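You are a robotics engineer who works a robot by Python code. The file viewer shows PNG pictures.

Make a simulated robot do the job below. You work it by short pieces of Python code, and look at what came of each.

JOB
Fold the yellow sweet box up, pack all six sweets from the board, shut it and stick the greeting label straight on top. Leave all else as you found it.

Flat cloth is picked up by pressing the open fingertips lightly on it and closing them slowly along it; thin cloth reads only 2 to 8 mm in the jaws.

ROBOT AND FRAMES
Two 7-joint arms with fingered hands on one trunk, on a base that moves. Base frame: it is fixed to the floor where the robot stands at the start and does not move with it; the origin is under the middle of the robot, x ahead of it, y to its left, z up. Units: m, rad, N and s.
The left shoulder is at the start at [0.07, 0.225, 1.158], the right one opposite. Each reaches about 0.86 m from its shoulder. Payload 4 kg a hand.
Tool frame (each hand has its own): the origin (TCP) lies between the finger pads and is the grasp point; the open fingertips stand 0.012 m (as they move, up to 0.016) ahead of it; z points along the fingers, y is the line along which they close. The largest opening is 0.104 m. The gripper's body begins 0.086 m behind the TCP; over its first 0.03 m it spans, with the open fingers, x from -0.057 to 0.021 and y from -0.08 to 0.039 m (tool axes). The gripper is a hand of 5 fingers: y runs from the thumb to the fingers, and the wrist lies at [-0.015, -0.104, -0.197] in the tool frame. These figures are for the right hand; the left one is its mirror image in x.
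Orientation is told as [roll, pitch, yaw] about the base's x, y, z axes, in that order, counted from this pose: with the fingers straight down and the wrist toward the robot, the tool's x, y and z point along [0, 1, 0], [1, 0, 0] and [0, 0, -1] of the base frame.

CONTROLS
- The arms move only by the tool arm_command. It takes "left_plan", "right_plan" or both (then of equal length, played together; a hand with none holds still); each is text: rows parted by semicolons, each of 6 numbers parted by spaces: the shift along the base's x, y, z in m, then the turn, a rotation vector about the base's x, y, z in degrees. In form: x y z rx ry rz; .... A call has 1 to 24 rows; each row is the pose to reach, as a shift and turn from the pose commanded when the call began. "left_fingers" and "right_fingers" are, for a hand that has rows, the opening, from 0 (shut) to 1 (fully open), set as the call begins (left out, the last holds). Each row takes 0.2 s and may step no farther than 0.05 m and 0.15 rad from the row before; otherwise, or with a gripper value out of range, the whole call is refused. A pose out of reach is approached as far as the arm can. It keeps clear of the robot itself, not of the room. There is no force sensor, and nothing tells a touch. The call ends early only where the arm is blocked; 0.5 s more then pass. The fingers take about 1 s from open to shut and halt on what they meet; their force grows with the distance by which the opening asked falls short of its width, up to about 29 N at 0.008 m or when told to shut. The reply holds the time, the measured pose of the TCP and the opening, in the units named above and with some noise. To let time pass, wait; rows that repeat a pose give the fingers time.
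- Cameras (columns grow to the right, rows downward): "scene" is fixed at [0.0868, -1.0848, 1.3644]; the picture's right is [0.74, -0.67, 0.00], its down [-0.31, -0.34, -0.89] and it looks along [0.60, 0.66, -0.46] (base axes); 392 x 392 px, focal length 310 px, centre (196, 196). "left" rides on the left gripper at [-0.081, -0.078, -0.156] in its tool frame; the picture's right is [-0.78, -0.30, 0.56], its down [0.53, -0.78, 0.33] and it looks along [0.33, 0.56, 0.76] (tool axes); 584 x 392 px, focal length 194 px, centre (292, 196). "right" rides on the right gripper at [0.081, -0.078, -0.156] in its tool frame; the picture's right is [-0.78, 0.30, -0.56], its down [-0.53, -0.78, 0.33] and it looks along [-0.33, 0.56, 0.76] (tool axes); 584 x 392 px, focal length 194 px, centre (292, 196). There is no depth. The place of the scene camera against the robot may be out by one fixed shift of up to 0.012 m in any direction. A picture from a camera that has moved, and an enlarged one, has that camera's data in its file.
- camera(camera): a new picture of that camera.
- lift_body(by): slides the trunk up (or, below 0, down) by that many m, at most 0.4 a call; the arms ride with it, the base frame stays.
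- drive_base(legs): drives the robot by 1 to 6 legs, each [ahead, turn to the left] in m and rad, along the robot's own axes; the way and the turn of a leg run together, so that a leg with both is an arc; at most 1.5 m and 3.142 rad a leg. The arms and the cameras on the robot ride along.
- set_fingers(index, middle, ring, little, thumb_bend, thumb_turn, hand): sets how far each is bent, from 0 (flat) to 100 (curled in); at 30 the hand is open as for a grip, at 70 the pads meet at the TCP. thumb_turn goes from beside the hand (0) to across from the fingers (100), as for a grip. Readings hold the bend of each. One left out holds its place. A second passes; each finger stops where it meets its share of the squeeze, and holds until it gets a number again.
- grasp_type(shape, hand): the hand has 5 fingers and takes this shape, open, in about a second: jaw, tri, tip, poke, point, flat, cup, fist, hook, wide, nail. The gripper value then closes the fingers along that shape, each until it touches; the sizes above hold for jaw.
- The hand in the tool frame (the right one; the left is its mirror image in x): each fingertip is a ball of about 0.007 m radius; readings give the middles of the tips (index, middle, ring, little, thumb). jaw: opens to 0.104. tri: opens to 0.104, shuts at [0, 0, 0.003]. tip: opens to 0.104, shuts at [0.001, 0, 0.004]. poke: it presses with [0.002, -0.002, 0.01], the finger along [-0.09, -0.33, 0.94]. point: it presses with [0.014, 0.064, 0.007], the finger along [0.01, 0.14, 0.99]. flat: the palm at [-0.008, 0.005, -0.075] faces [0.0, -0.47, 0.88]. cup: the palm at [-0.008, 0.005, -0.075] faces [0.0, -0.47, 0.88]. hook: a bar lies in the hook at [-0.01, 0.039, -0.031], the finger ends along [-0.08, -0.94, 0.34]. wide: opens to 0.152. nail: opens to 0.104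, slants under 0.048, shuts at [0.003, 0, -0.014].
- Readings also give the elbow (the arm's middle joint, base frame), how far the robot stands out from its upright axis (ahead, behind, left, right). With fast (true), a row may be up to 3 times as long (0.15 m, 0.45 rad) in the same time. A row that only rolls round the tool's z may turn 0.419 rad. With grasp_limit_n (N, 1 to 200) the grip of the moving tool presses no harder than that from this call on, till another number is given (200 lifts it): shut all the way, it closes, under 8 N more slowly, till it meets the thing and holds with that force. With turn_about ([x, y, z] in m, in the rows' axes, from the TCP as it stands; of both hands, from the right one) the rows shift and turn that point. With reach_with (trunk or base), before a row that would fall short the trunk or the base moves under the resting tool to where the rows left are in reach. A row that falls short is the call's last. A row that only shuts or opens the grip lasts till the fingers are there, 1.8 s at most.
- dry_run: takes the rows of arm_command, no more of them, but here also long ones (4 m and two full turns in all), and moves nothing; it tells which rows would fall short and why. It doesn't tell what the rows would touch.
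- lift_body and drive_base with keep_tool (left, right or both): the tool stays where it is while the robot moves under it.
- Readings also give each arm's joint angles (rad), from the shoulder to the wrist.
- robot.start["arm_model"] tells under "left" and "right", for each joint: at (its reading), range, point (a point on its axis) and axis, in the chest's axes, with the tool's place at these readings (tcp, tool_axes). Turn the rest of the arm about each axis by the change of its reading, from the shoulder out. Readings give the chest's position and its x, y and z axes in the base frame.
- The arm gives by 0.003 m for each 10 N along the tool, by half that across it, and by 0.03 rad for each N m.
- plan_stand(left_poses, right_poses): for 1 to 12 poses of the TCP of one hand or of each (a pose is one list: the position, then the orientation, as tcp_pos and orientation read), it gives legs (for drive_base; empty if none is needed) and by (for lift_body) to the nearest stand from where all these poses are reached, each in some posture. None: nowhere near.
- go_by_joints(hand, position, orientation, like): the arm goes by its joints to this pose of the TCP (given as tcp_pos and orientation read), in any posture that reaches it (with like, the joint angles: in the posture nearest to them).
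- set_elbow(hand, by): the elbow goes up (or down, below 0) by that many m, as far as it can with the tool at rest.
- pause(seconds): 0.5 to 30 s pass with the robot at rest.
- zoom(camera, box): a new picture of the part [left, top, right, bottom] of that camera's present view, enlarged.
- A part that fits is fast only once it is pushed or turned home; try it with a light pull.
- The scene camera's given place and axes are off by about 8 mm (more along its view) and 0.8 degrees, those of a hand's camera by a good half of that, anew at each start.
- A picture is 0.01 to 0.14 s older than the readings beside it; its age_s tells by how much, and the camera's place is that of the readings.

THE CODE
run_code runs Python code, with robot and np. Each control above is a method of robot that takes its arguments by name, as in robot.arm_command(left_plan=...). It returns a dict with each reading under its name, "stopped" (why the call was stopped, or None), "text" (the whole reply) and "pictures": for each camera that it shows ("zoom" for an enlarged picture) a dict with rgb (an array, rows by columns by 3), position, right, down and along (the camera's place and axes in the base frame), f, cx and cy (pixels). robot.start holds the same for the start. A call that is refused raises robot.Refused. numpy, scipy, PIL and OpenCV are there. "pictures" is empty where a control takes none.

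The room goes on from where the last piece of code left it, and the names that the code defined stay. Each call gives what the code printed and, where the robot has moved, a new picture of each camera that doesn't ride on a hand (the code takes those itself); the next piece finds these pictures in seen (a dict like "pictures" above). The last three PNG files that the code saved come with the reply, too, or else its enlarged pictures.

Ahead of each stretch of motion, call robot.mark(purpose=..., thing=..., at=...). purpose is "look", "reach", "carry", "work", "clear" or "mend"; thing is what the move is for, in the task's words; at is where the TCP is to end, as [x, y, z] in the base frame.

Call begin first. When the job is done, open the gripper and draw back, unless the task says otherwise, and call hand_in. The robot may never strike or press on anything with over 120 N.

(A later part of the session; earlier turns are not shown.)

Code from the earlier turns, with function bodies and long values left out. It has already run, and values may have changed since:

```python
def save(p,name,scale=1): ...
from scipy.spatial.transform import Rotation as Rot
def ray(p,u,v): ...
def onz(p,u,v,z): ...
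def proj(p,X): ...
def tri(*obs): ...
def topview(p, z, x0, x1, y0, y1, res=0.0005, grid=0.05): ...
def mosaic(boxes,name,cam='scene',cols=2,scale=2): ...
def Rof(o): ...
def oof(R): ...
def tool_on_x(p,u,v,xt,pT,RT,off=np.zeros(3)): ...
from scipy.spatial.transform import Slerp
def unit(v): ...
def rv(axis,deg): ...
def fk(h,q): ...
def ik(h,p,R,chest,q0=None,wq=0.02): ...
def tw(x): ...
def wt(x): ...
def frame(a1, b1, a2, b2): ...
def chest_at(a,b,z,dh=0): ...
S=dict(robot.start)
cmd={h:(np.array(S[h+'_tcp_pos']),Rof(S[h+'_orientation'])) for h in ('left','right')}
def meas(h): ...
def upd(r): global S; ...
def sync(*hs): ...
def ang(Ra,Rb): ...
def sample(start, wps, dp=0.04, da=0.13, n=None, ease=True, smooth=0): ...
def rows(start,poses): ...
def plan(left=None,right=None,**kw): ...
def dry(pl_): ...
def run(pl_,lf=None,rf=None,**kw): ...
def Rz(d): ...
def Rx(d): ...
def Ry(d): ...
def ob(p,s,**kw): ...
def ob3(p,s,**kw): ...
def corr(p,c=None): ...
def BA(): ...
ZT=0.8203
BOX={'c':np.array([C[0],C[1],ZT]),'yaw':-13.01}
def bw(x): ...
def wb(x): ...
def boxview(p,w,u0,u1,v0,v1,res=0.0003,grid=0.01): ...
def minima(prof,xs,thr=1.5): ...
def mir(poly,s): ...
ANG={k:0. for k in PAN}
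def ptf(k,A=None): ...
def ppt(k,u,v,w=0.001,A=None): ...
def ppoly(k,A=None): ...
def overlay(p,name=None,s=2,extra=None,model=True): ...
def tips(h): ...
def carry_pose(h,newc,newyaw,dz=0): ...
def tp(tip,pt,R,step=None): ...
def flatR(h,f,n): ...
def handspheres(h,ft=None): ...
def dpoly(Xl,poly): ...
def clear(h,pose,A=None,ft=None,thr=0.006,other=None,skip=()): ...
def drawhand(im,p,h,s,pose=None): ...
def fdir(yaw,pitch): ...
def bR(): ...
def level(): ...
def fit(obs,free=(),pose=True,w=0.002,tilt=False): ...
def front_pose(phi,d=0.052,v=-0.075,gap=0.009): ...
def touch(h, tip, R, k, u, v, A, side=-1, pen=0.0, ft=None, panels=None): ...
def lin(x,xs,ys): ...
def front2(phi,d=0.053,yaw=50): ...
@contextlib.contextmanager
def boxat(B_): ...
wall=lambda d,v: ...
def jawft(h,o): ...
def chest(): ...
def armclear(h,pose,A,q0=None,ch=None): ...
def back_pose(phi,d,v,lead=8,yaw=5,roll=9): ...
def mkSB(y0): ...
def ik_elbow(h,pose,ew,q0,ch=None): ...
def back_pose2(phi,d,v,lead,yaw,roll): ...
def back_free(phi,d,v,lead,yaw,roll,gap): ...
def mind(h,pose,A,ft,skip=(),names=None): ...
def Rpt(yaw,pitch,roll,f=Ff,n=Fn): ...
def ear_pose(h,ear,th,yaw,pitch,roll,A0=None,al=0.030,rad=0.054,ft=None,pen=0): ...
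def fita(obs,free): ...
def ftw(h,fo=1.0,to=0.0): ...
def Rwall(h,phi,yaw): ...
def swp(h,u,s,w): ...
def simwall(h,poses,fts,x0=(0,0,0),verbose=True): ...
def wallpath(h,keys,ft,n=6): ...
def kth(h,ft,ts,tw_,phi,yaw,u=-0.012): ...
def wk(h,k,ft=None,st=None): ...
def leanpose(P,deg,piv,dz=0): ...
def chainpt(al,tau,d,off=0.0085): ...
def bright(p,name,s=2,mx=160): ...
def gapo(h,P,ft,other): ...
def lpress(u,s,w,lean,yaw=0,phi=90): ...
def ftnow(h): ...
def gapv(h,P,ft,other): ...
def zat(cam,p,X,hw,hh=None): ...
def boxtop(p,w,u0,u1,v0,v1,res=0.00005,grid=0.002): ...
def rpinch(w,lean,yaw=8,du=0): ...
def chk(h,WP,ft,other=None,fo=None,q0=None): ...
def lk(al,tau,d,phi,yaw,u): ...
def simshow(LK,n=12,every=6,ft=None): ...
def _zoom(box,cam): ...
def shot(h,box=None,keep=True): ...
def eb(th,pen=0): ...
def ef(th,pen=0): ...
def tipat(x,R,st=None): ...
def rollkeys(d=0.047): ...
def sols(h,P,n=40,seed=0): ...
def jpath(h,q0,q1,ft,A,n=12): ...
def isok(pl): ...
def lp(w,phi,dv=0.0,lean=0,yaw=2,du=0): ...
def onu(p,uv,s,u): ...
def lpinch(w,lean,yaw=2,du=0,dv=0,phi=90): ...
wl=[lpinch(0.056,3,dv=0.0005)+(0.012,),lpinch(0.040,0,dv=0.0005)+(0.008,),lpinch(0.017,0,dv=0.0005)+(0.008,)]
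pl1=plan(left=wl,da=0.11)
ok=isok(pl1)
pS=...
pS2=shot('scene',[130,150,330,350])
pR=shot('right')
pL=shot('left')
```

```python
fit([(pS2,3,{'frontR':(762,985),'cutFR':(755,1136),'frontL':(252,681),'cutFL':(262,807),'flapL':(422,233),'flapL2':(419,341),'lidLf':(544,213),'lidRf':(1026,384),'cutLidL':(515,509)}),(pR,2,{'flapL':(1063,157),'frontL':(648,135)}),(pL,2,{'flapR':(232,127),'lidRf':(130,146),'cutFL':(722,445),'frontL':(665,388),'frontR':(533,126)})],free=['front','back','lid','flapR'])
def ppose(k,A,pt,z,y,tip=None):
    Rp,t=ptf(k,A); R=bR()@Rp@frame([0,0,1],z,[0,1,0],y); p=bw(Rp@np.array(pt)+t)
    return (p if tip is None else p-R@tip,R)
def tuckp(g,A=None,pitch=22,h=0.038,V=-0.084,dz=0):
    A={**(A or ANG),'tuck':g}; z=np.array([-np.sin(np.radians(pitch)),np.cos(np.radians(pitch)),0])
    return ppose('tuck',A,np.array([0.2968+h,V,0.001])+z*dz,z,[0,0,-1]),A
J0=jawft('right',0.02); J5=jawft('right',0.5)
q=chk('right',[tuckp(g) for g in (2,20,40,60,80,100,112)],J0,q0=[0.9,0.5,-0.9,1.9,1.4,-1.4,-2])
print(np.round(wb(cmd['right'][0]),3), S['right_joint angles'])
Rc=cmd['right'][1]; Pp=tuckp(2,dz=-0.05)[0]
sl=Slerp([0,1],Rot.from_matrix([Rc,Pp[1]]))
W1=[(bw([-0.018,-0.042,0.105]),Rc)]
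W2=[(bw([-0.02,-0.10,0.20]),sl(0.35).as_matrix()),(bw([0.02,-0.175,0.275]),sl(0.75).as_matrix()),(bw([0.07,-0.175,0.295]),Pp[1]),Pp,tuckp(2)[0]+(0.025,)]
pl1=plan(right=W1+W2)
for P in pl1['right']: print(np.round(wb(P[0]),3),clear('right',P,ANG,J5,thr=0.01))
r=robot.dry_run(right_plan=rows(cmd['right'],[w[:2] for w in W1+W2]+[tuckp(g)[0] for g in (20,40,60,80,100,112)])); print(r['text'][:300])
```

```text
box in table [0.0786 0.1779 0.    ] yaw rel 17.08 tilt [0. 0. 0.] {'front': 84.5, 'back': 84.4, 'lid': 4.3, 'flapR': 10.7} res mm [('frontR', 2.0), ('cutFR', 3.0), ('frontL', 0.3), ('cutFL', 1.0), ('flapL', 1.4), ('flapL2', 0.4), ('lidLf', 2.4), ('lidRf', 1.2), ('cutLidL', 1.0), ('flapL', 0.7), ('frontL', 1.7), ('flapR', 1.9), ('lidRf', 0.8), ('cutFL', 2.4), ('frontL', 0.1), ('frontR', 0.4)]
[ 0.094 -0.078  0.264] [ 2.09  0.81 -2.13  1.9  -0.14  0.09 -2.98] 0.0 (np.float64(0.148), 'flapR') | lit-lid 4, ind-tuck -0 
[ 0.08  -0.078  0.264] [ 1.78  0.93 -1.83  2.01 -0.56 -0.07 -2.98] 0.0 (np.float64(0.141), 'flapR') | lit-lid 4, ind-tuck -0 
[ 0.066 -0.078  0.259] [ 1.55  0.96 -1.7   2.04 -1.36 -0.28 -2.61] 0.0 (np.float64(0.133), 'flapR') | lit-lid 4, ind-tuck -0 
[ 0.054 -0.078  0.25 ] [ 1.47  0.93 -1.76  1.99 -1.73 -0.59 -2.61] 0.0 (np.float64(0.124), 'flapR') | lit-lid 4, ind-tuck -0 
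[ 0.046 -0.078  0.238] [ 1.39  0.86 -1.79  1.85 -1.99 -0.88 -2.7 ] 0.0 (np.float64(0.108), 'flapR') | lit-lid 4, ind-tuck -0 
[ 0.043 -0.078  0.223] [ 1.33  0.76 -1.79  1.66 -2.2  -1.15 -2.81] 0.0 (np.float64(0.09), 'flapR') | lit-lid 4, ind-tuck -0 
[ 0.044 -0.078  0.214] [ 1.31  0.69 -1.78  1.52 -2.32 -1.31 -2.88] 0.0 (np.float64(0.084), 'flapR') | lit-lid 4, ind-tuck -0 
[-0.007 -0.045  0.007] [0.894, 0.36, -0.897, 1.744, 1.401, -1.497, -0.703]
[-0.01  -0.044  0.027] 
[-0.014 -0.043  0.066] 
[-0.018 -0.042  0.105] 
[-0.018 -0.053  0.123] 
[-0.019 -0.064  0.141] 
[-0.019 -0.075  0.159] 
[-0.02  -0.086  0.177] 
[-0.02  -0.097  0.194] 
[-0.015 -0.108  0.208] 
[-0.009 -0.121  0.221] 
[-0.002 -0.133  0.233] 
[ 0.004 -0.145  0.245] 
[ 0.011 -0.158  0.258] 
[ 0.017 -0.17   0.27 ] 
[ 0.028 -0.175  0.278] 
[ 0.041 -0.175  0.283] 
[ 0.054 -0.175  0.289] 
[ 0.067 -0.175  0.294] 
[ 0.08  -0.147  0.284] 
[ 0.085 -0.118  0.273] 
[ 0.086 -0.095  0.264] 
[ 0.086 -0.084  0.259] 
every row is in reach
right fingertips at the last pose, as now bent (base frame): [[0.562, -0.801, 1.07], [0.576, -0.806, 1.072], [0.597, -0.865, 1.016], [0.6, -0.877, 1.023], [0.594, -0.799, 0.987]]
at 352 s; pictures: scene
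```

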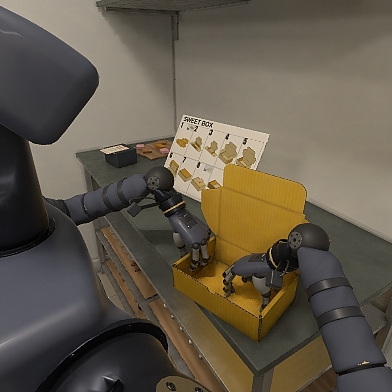

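```python
def flapp(h,b,A=None,l=0.056,rho=0.038,psi=10,pitch=22,o=0.55,off=0.0):
    # thumb tip on the flap's outer face, fingers behind the lid
    sv=-1 if h=='right' else 1; k='flapR' if h=='right' else 'flapL'; A={**(A or ANG),k:b}; ft=jawft(h,o)
    ps,pp=np.radians(psi),np.radians(pitch)
    z=np.array([-np.sin(pp),-sv*np.cos(pp)*np.cos(ps),np.cos(pp)*np.sin(ps)]); y=np.array([0,-sv*np.sin(ps),-np.cos(ps)])
    R=ppose('lid',A,[0,0,0],z,y)[1]; Rp,t=ptf(k,A)
    pt=bw(Rp@np.array([0.1472+l,sv*(0.107+rho),-0.0075-off])+t)
    return (pt-R@ft[4],R),A
def trace(h,poses,q0=None,every=1):
    q=np.array(S[h+'_joint angles'] if q0 is None else q0)
    for i,P in enumerate(poses):
        q,e,ea,pts=ik(h,P[0],P[1],chest(),q)
        if i%every==0 or i==len(poses)-1: print(i,np.round(q,2),round(e,3),round(ea,1),'elbow',np.round(pts[3],2))
    return q
q=trace('right',pl1['right']+[tuckp(g)[0] for g in range(10,113,8)],every=3)
At=dict(ANG,tuck=60); J55=jawft('right',0.55)
for b in (10,30,60,90,120,140):
    P,A=flapp('right',b,At); print(b,np.round(wb(P[0]),3),clear('right',P,A,J55,thr=0.008))
print(isok(pl1))
```

```text
0 [ 0.92  0.35 -0.89  1.75  1.42 -1.53 -0.68] 0.0 0.0 elbow [ 0.39 -1.1   0.92]
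3 [ 1.05  0.36 -0.77  1.8   1.57 -1.62 -0.46] 0.0 0.0 elbow [ 0.41 -1.11  0.96]
6 [ 1.02  0.46 -0.6   1.82  1.7  -1.57 -0.18] 0.0 0.0 elbow [ 0.39 -1.14  0.96]
9 [ 0.98  0.56 -0.46  1.82  1.77 -1.48  0.09] 0.0 0.0 elbow [ 0.37 -1.17  0.96]
12 [ 0.93  0.65 -0.36  1.81  1.79 -1.38  0.37] 0.0 0.0 elbow [ 0.35 -1.2   0.96]
15 [ 0.91  0.69 -0.32  1.83  1.7  -1.24  0.72] 0.0 0.0 elbow [ 0.34 -1.21  0.96]
18 [ 0.91  0.64 -0.4   1.86  1.48 -1.12  1.07] 0.0 0.0 elbow [ 0.35 -1.19  0.95]
21 [ 0.9   0.53 -0.51  1.9   1.3  -1.06  1.17] 0.0 0.0 elbow [ 0.36 -1.16  0.93]
24 [ 0.7   0.55 -0.46  2.03  1.24 -0.74  0.83] 0.0 0.0 elbow [ 0.32 -1.17  0.89]
27 [ 0.51  0.51 -0.4   2.03  1.55 -0.48  0.09] 0.0 0.0 elbow [ 0.29 -1.15  0.85]
30 [ 0.35  0.19 -0.17  1.9   1.96 -0.76 -0.84] 0.0 0.0 elbow [ 0.26 -1.06  0.8 ]
33 [ 0.37  0.01 -0.04  1.68  2.17 -1.13 -1.43] 0.0 0.0 elbow [ 0.27 -1.    0.8 ]
34 [ 0.4  -0.02 -0.02  1.59  2.22 -1.26 -1.58] 0.0 0.0 elbow [ 0.28 -0.99  0.8 ]
10 [ 0.122 -0.142  0.128] thumb-flapR -0
30 [ 0.109 -0.141  0.128] thumb-flapR -0
60 [ 0.092 -0.13   0.129] thumb-flapR 0
90 [ 0.083 -0.112  0.129] thumb-flapR -0
120 [ 0.083 -0.092  0.129] thumb-flapR -0
140 [ 0.09  -0.08   0.129] thumb-flapR 0
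(True, 'every row is in reach')
at 352 s; pictures: scene
```

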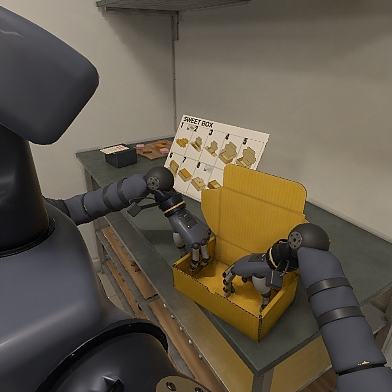

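```python
robot.mark(purpose='reach',thing='tuck of the sweet box lid',at=[float(x) for x in tuckp(2)[0][0]])
run(plan(right=W1))
upd(robot.grasp_type(shape='jaw',hand='right')); print(S['right_bend'])
W2=[(bw([-0.02,-0.10,0.20]),sl(0.35).as_matrix()),(bw([0.02,-0.175,0.275]),sl(0.75).as_matrix()),(bw([0.07,-0.172,0.293]),Pp[1]),Pp]
pl1=plan(right=W2,da=0.145); ok=isok(pl1); print(ok)
if ok[0]:
    run(pl1,rf=0.4); print(S['right_bend'],S['right_elbow'])
    pS2=shot('scene',[130,150,330,350]); pR=shot('right'); pL=shot('left')
    overlay(pS2,'a.png',3); overlay(pR,'b.png',2); overlay(pL,'c.png',2)
```

```text
right T [0.0739 0.1331 0.1064] err mm [0.2 0.6 1.4] deg 0.58 w 0.073 q [ 1.05  0.32 -0.83  1.8   1.52 -1.64 -0.53]
[32.0, 31.0, 34.0, 41.0, 34.0, 97.0]
(True, 'every row is in reach')
right T [0.1988 0.0787 0.2795] err mm [0.3 0.4 1.3] deg 0.46 w 0.0403 q [ 0.92  0.6  -0.43  1.86  1.43 -1.1   1.1 ]
[54.0, 54.0, 54.0, 54.0, 55.0, 100.0] [0.3579, -1.1857, 0.9431]
at 360 s; pictures: scene, a.png, b.png, c.png
```

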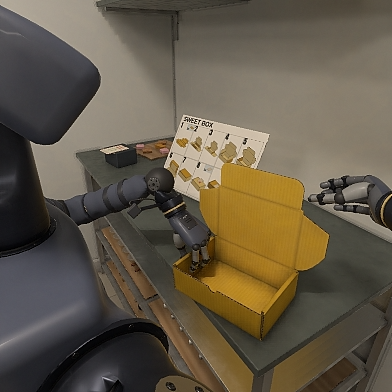

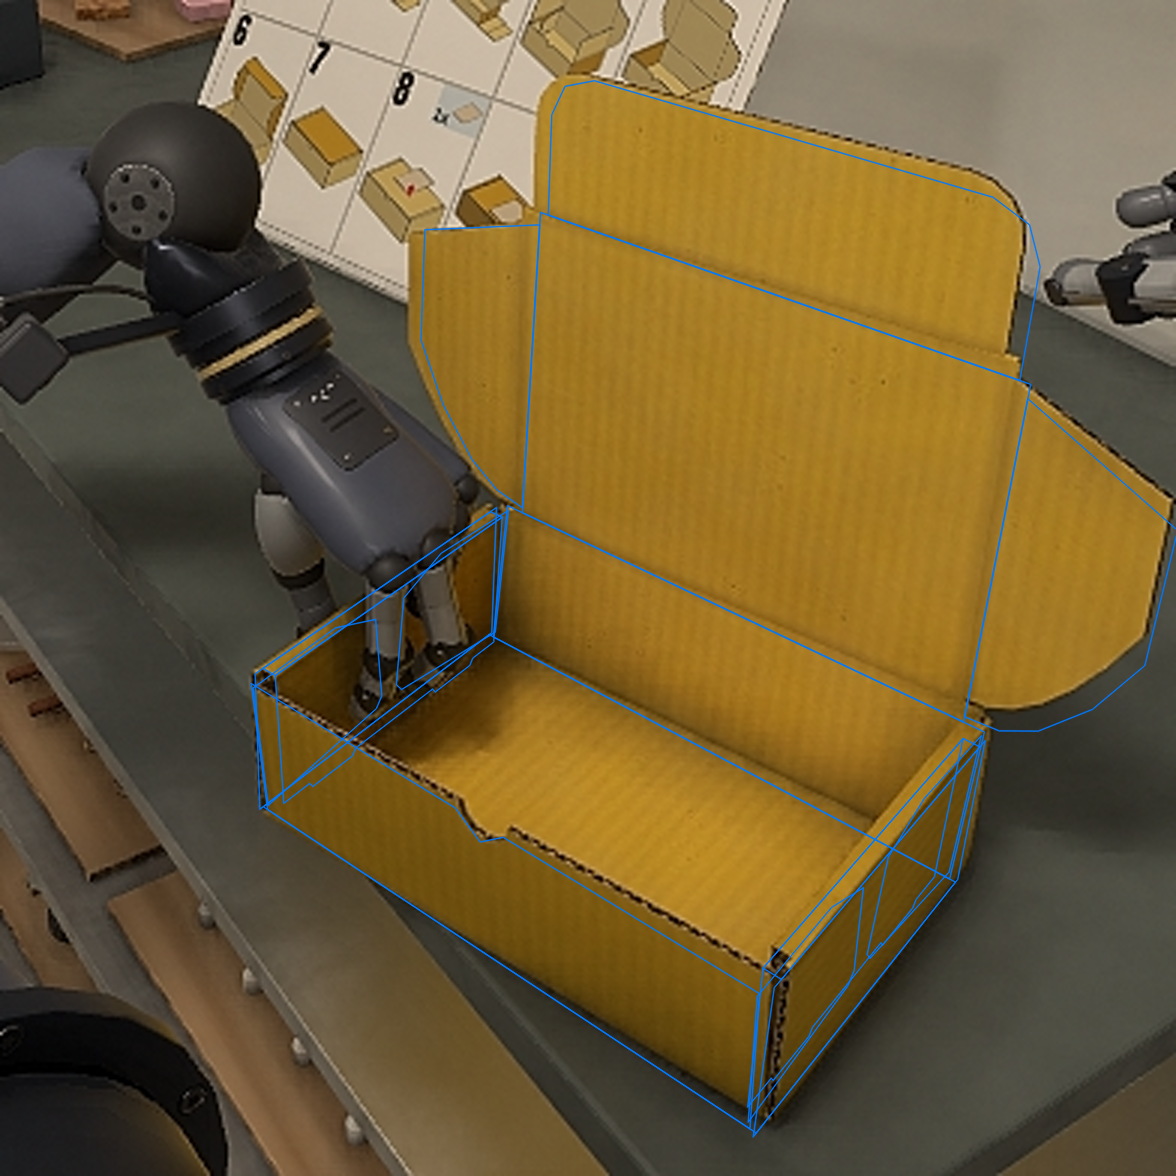

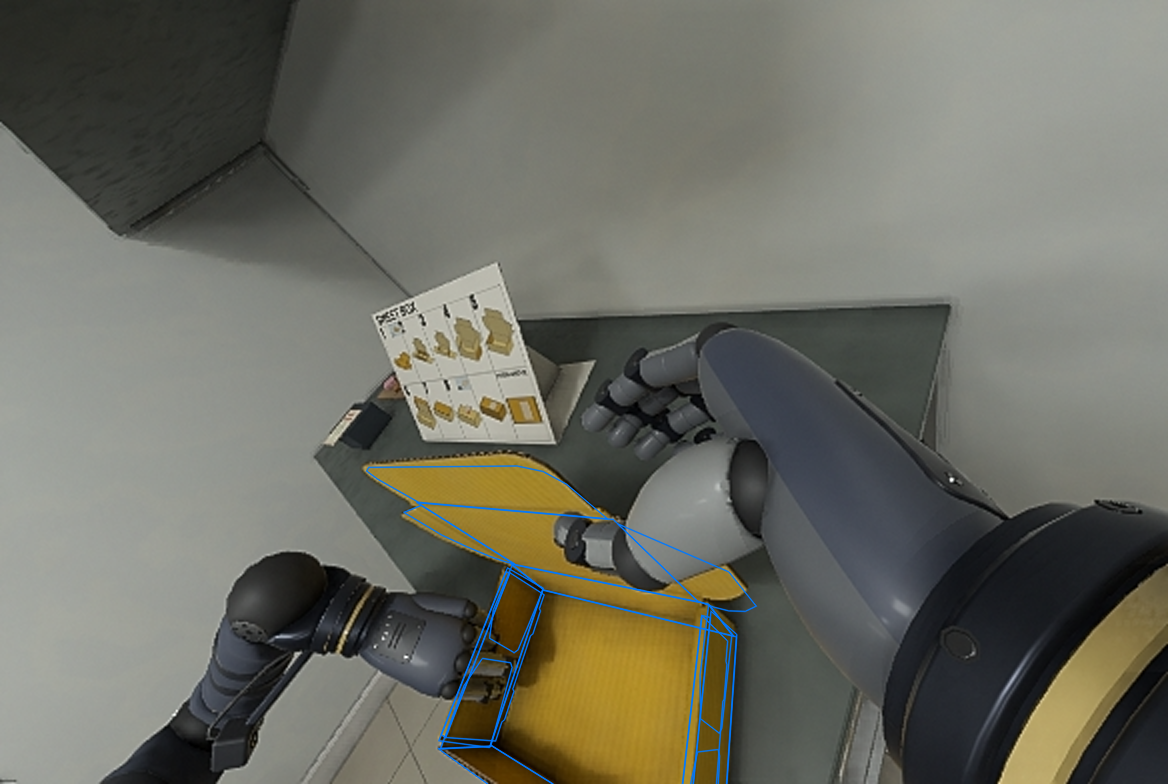

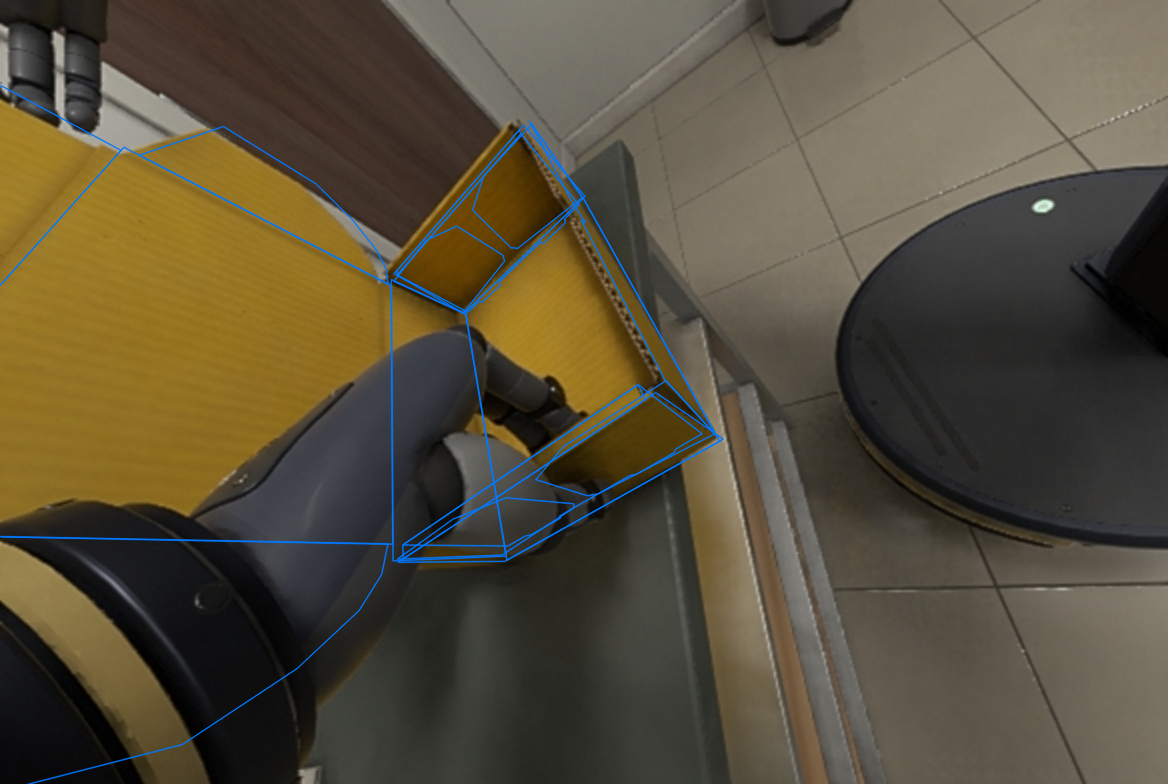

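```python
fit([(pS2,3,{'frontR':(772,968),'cutFR':(768,1120),'frontL':(253,681),'cutFL':(264,807),'flapL':(409,232),'flapL2':(409,341),'lidLf':(529,208),'lidRf':(1018,357),'flapR':(1168,496),'flapR2':(1147,633),'cutLidR':(976,704),'notch':(492,838)}),(pR,2,{'flapL':(403,514),'frontL':(440,748)}),(pL,2,{'flapR':(210,128),'lidRf':(104,142),'cutFL':(720,440),'frontL':(662,382),'frontR':(518,122)})],free=['front','back','lid','flapR'],tilt=True)
overlay(pS2,'a.png',3); overlay(pR,'b.png',2)
print(np.round(wb(tips('left')),4), np.round(bR().T@meas('left')[1],3))
```

```text
box in table [0.0814 0.1778 0.0022] yaw rel 18.11 tilt [-1.4 -0.2  0. ] {'front': 84.7, 'back': 82.4, 'lid': 7.7, 'flapR': 8.6} res mm [('frontR', 1.7), ('cutFR', 2.4), ('frontL', 1.2), ('cutFL', 2.9), ('flapL', 1.2), ('flapL2', 1.6), ('lidLf', 1.5), ('lidRf', 2.0), ('flapR', 2.3), ('flapR2', 1.4), ('cutLidR', 2.3), ('notch', 2.4), ('flapL', 2.3), ('frontL', 1.5), ('flapR', 2.7), ('lidRf', 2.2), ('cutFL', 4.2), ('frontL', 0.3), ('frontR', 0.5)]
[[-0.0279  0.1025  0.0312]
 [-0.0083  0.1028  0.035 ]
 [ 0.0018  0.119   0.1034]
 [ 0.0105  0.1254  0.0994]
 [-0.021   0.1233  0.0327]] [[ 0.999 -0.001  0.045]
 [-0.002 -1.     0.023]
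 [ 0.045 -0.023 -0.999]]
at 360 s; pictures: a.png, b.png
```

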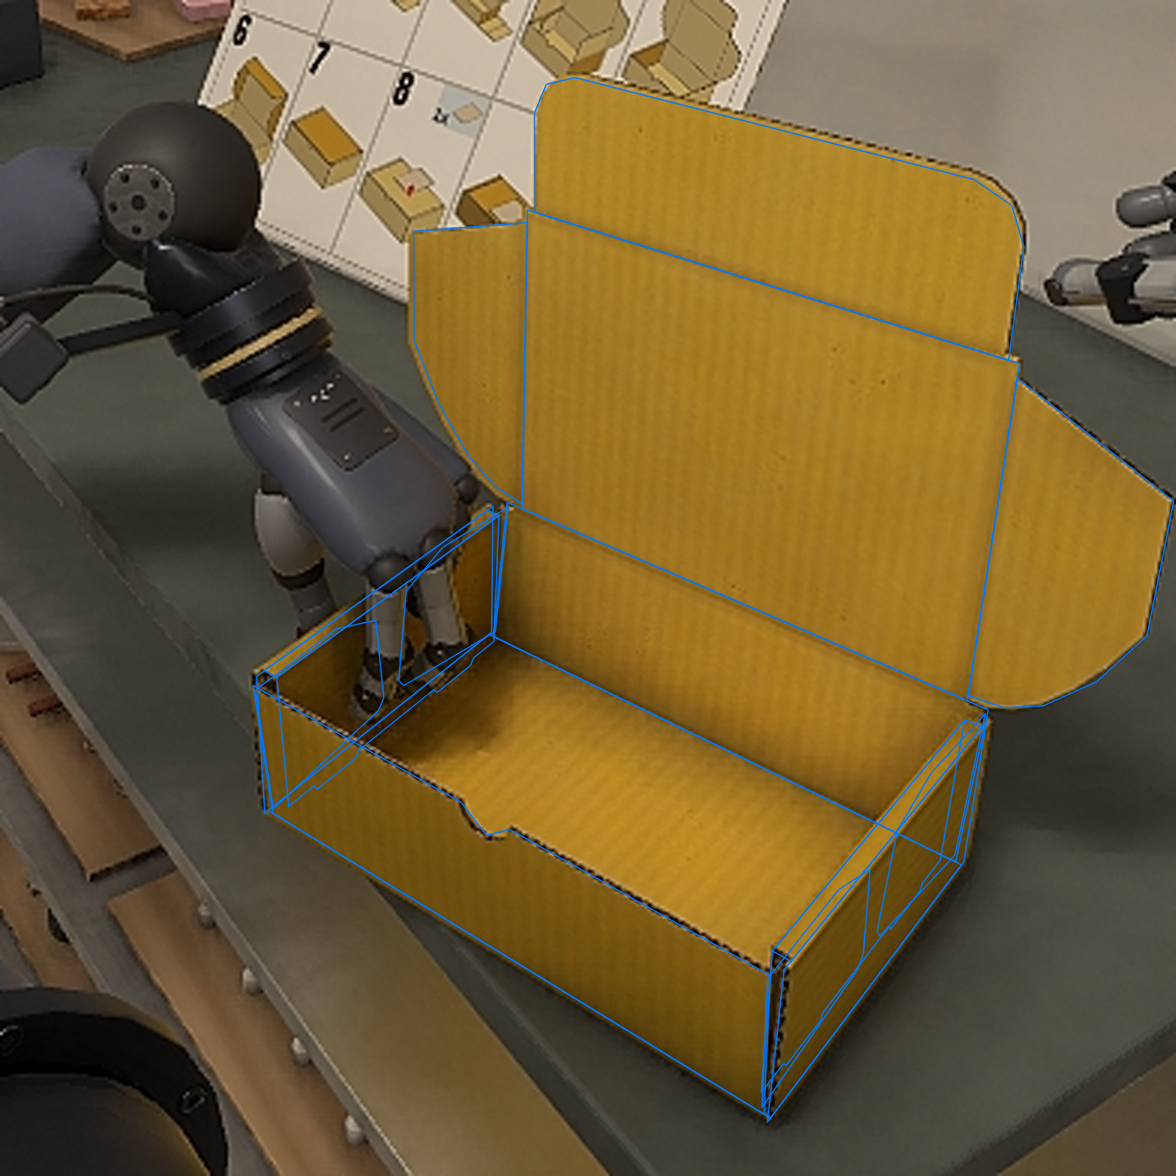

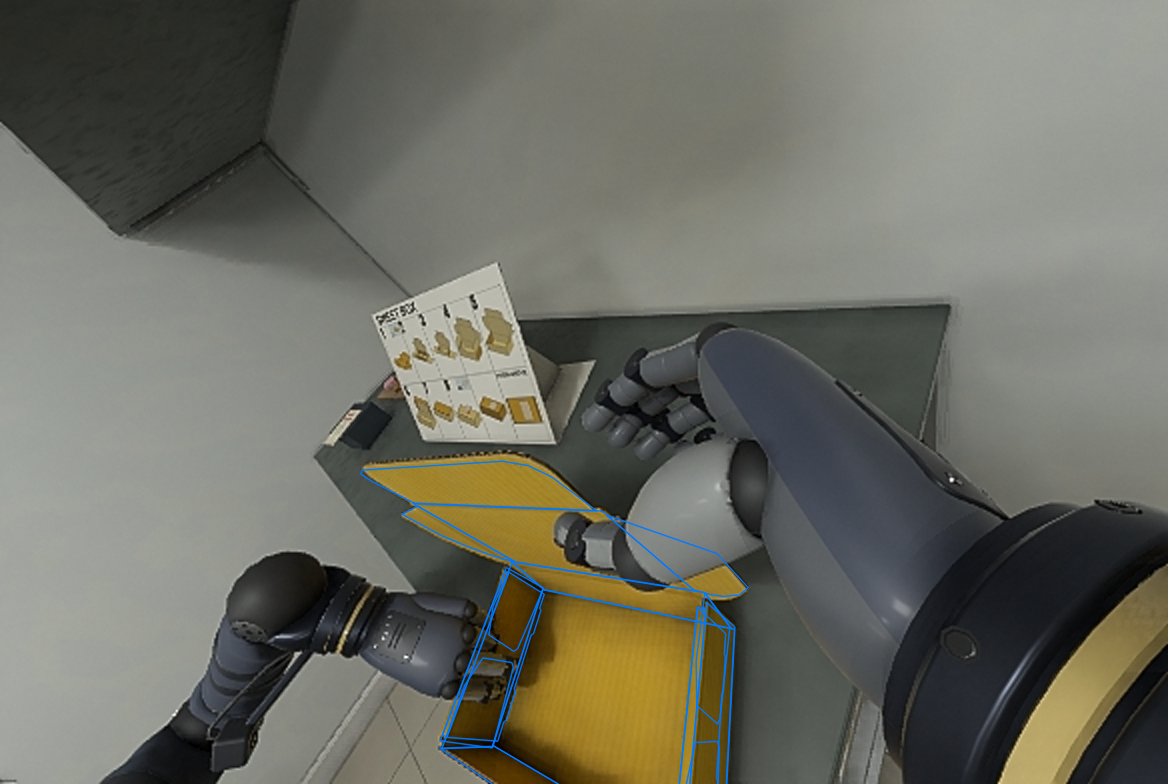

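```python
ANG['tuck']=0
P0=tuckp(0)[0]
pl1=plan(right=[P0+(0.025,)])
BOX['tilt']=np.array([-0.3,0,0]); BOX['c'][2]=ZT+0.0005
roll=[tuckp(g,V=-0.084+0.003)[0] for g in (12,25,40,55,70,85,100,112)]
r=robot.dry_run(right_plan=rows(cmd['right'],[P0]+roll)); print(r['text'][:100])
if 'fall short' not in r['text']:
    run(pl1)
    robot.mark(purpose='work',thing='crease the tuck of the lid',at=[float(x) for x in roll[-1][0]])
    run({'right':[cmd['right']]},rf=0,grasp_limit_n=15); print(S['right_bend'],S['right_fingertips'])
    pl2=plan(right=roll[:4],da=0.13)
    run(pl2); ANG['tuck']=55
    pS2=shot('scene',[130,150,330,350]); pR=shot('right'); pL=shot('left')
    overlay(pS2,'a.png',3); overlay(pR,'b.png',2); print(S['right_elbow'])
```

```text
every row is in reach
right fingertips at the last pose, as now bent (base frame): [[0.568, -0.795, 
right T [0.1849 0.1301 0.2656] err mm [-0.7 -0.1  1.9] deg 0.47 w 0.0403 q [ 0.95  0.52 -0.53  1.88  1.3  -1.09  1.19]
right T [0.1858 0.1294 0.2653] err mm [ 0.3 -0.9  1.6] deg 0.47 w 0.0 q [ 0.95  0.52 -0.52  1.88  1.3  -1.09  1.18]
[70.0, 71.0, 71.0, 72.0, 69.0, 100.0] [[0.0071, 0.0036, 0.004], [-0.0102, 0.0056, 0.0034], [-0.0289, 0.0044, 0.0004], [-0.0433, 0.0018, -0.0127], [-0.0003, -0.0099, 0.0034]]
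right T [0.1592 0.1144 0.25  ] err mm [ 1.5 -4.4  6.1] deg 0.58 w 0.0 q [ 0.5   0.46 -0.38  1.99  1.74 -0.49 -0.19]
[0.2881, -1.1413, 0.8429]
at 365 s; pictures: scene, a.png, b.png
```

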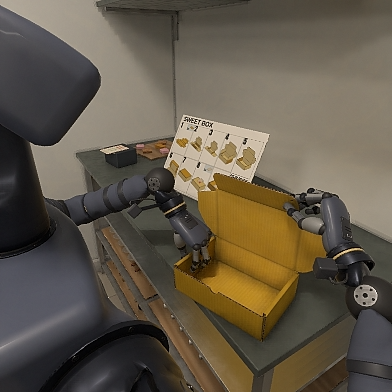

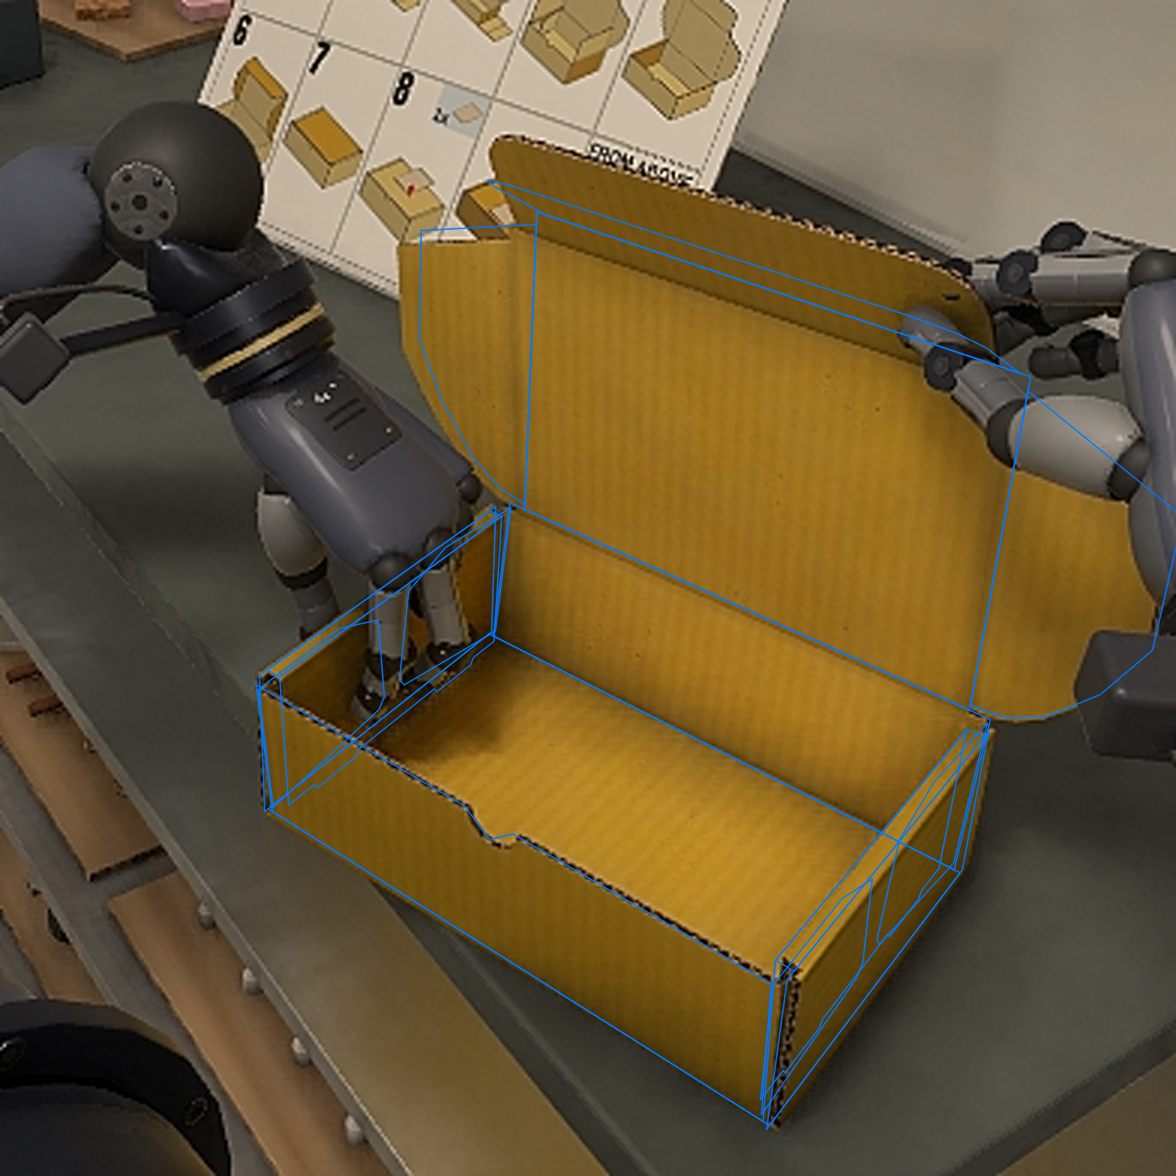

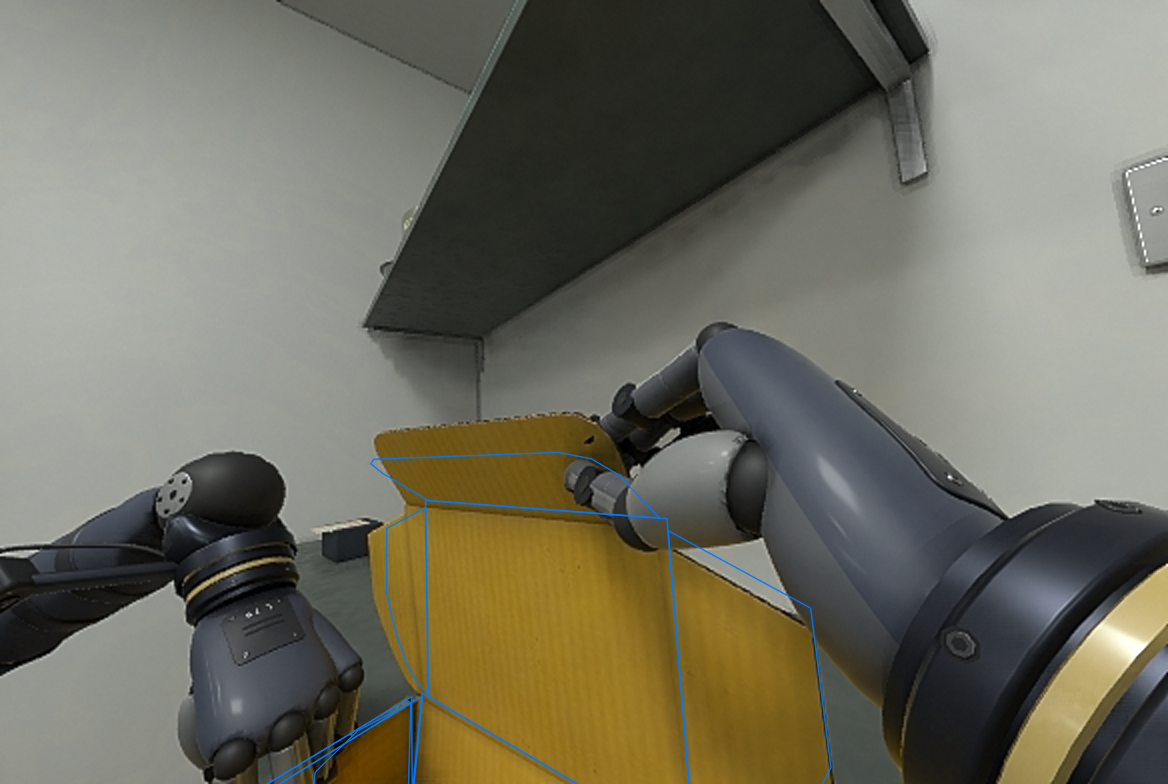

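```python
level(); ANG['tuck']=30; ANG['lid']=12
fit([(pS2,3,{'frontR':(778,980),'cutFR':(775,1128),'frontL':(258,683),'cutFL':(266,809),'flapL':(399,241),'flapL2':(402,350),'tuckL':(497,140),'cutLidR':(980,712),'notch':(500,846)}),(pR,2,{'flapL':(369,532),'tuckL':(378,435),'flapR':(806,628),'lidLf':(408,503)})],free=['front','back','lid','tuck','flapR'])
Rp,t=ptf('tuck'); print(np.round((wb(tips('right'))-t)@Rp-[0.2968,0,0],4))
overlay(pS2,'a.png',3); z=zat('right',pR,meas('right')[0],45,30); bright(z,'b.png',2)
```

```text
box in table [0.0821 0.1773 0.    ] yaw rel 19.05 tilt [0. 0. 0.] {'front': 84.9, 'back': 84.2, 'lid': 10.3, 'tuck': 23.9, 'flapR': 11.4} res mm [('frontR', 2.6), ('cutFR', 2.2), ('frontL', 1.7), ('cutFL', 2.9), ('flapL', 0.4), ('flapL2', 1.6), ('tuckL', 1.8), ('cutLidR', 2.9), ('notch', 2.4), ('flapL', 0.3), ('tuckL', 2.7), ('flapR', 0.4), ('lidLf', 1.2)]
[[ 0.0423 -0.0769 -0.0019]
 [ 0.026  -0.0871 -0.0042]
 [ 0.0138 -0.0962 -0.0086]
 [ 0.0034 -0.1126 -0.0126]
 [ 0.0359 -0.081   0.0097]]
at 365 s; pictures: a.png, b.png
```

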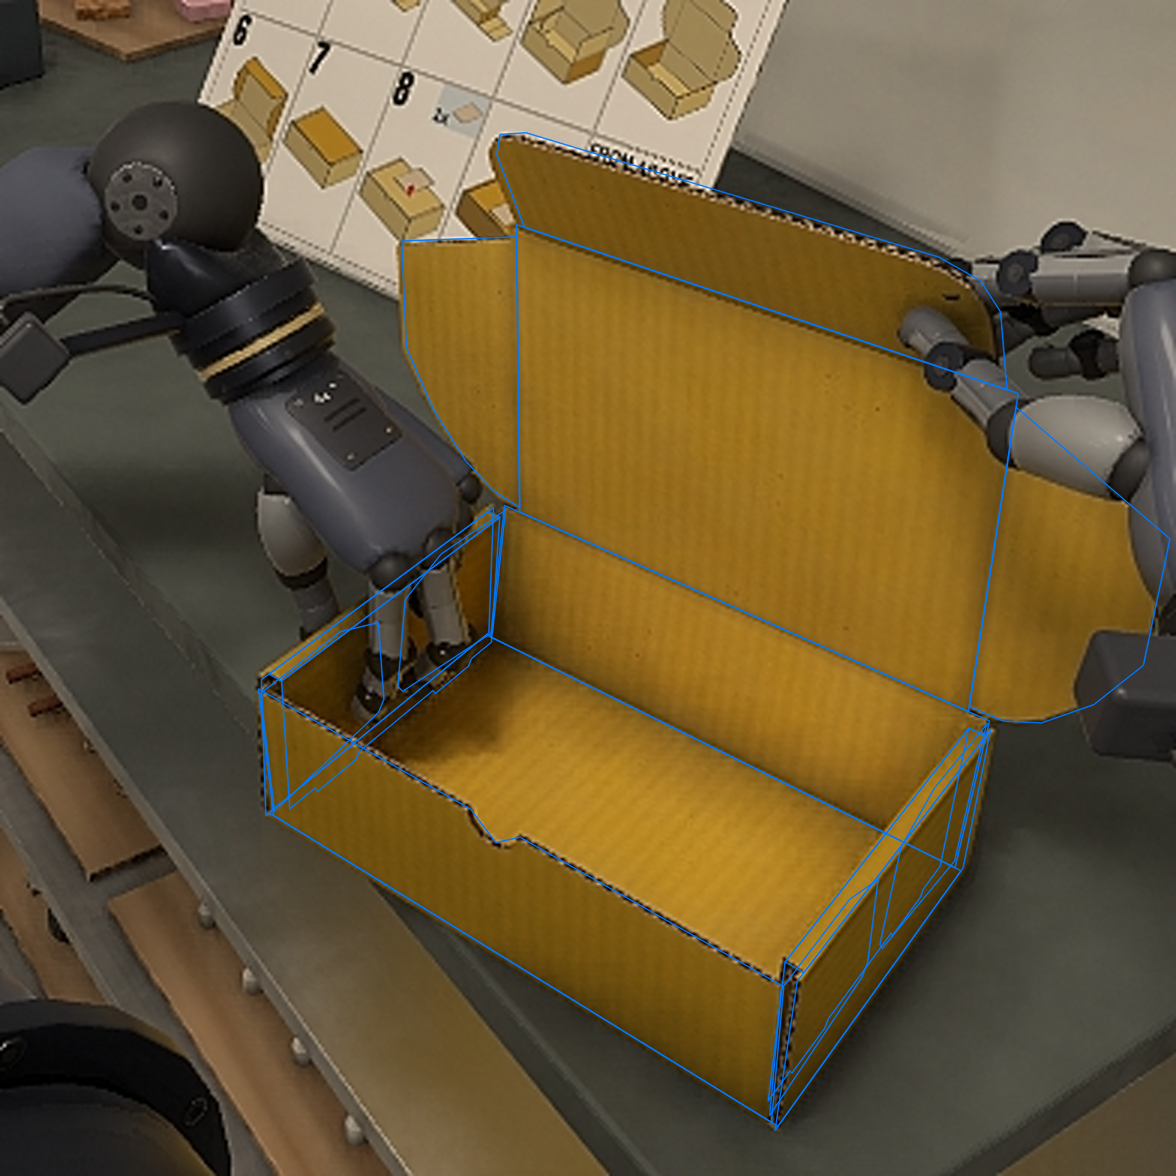

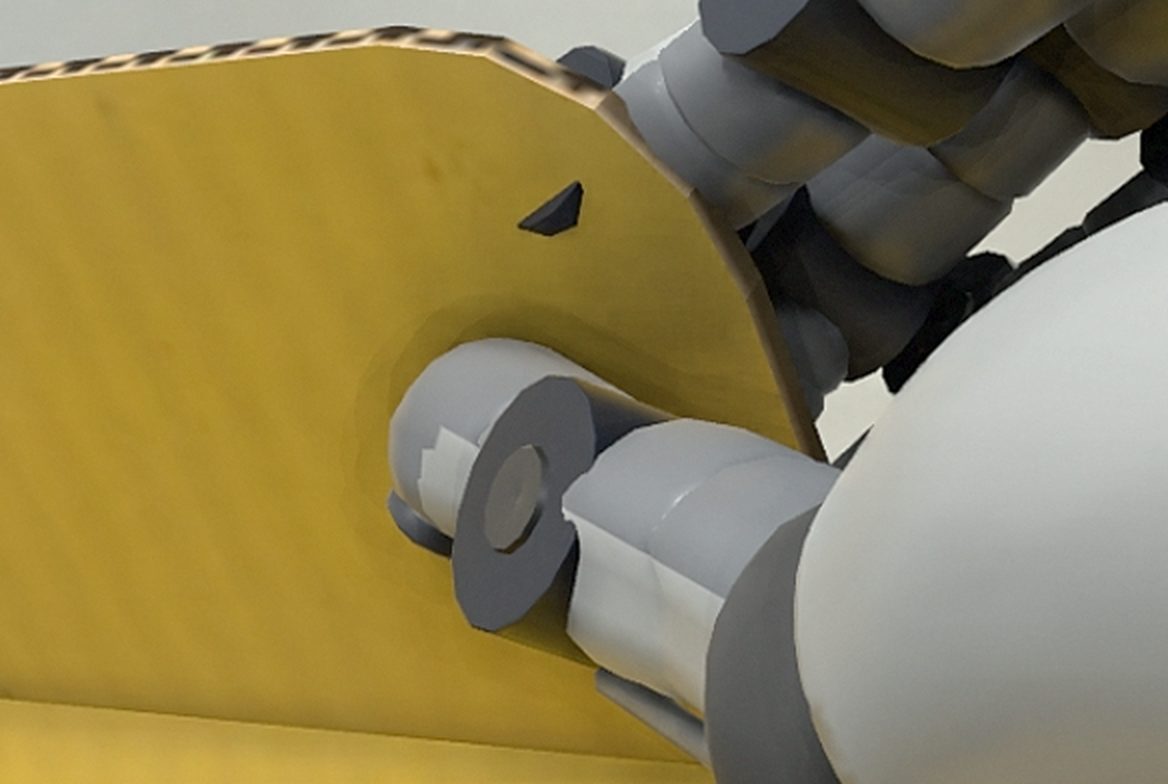

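```python
Ab={**ANG,'lid':6}
def tuck2(g,gh,dzz):
    p=tuckp(g,Ab,h=0.037,V=-0.081)[0][0]; R=tuckp(gh,Ab)[0][1]; return (p+[0,0,dzz],R)
roll=[tuck2(72,70,-0.002),tuck2(88,84,-0.003),tuck2(102,96,-0.003),tuck2(112,104,-0.003)]
pl2=plan(right=roll,da=0.12)
print([clear('right',P,{**Ab,'tuck':100},J0,thr=0.006,skip=('tuck',)) for P in pl2['right']]); ok=isok(pl2); print(ok)
if ok[0]:
    run(pl2); ANG['tuck']=108; ANG['lid']=6
    pS2=shot('scene',[130,150,330,350]); pR=shot('right'); pL=shot('left')
    overlay(pS2,'a.png',3); overlay(pR,'b.png',2); print(S['right_elbow'],S['right_bend'])
```

```text
['lit-lid 3', 'lit-lid 1', 'lit-lid -0, lit-flapR 5', 'lit-lid -1, lit-flapR 4', 'lit-lid -2, lit-flapR 3', 'lit-lid -3, lit-flapR 3', 'lit-lid -3, lit-flapR 2', 'lit-lid -4, lit-flapR 1', 'lit-lid -4, lit-flapR 0']
(True, 'every row is in reach')
right T [0.1533 0.113  0.2108] err mm [-0.9 -3.5  6.4] deg 0.71 w 0.0 q [ 0.44  0.06 -0.12  1.55  2.34 -1.22 -1.64]
[0.2889, -1.0165, 0.8094] [69.0, 70.0, 70.0, 72.0, 70.0, 100.0]
at 367 s; pictures: scene, a.png, b.png
```

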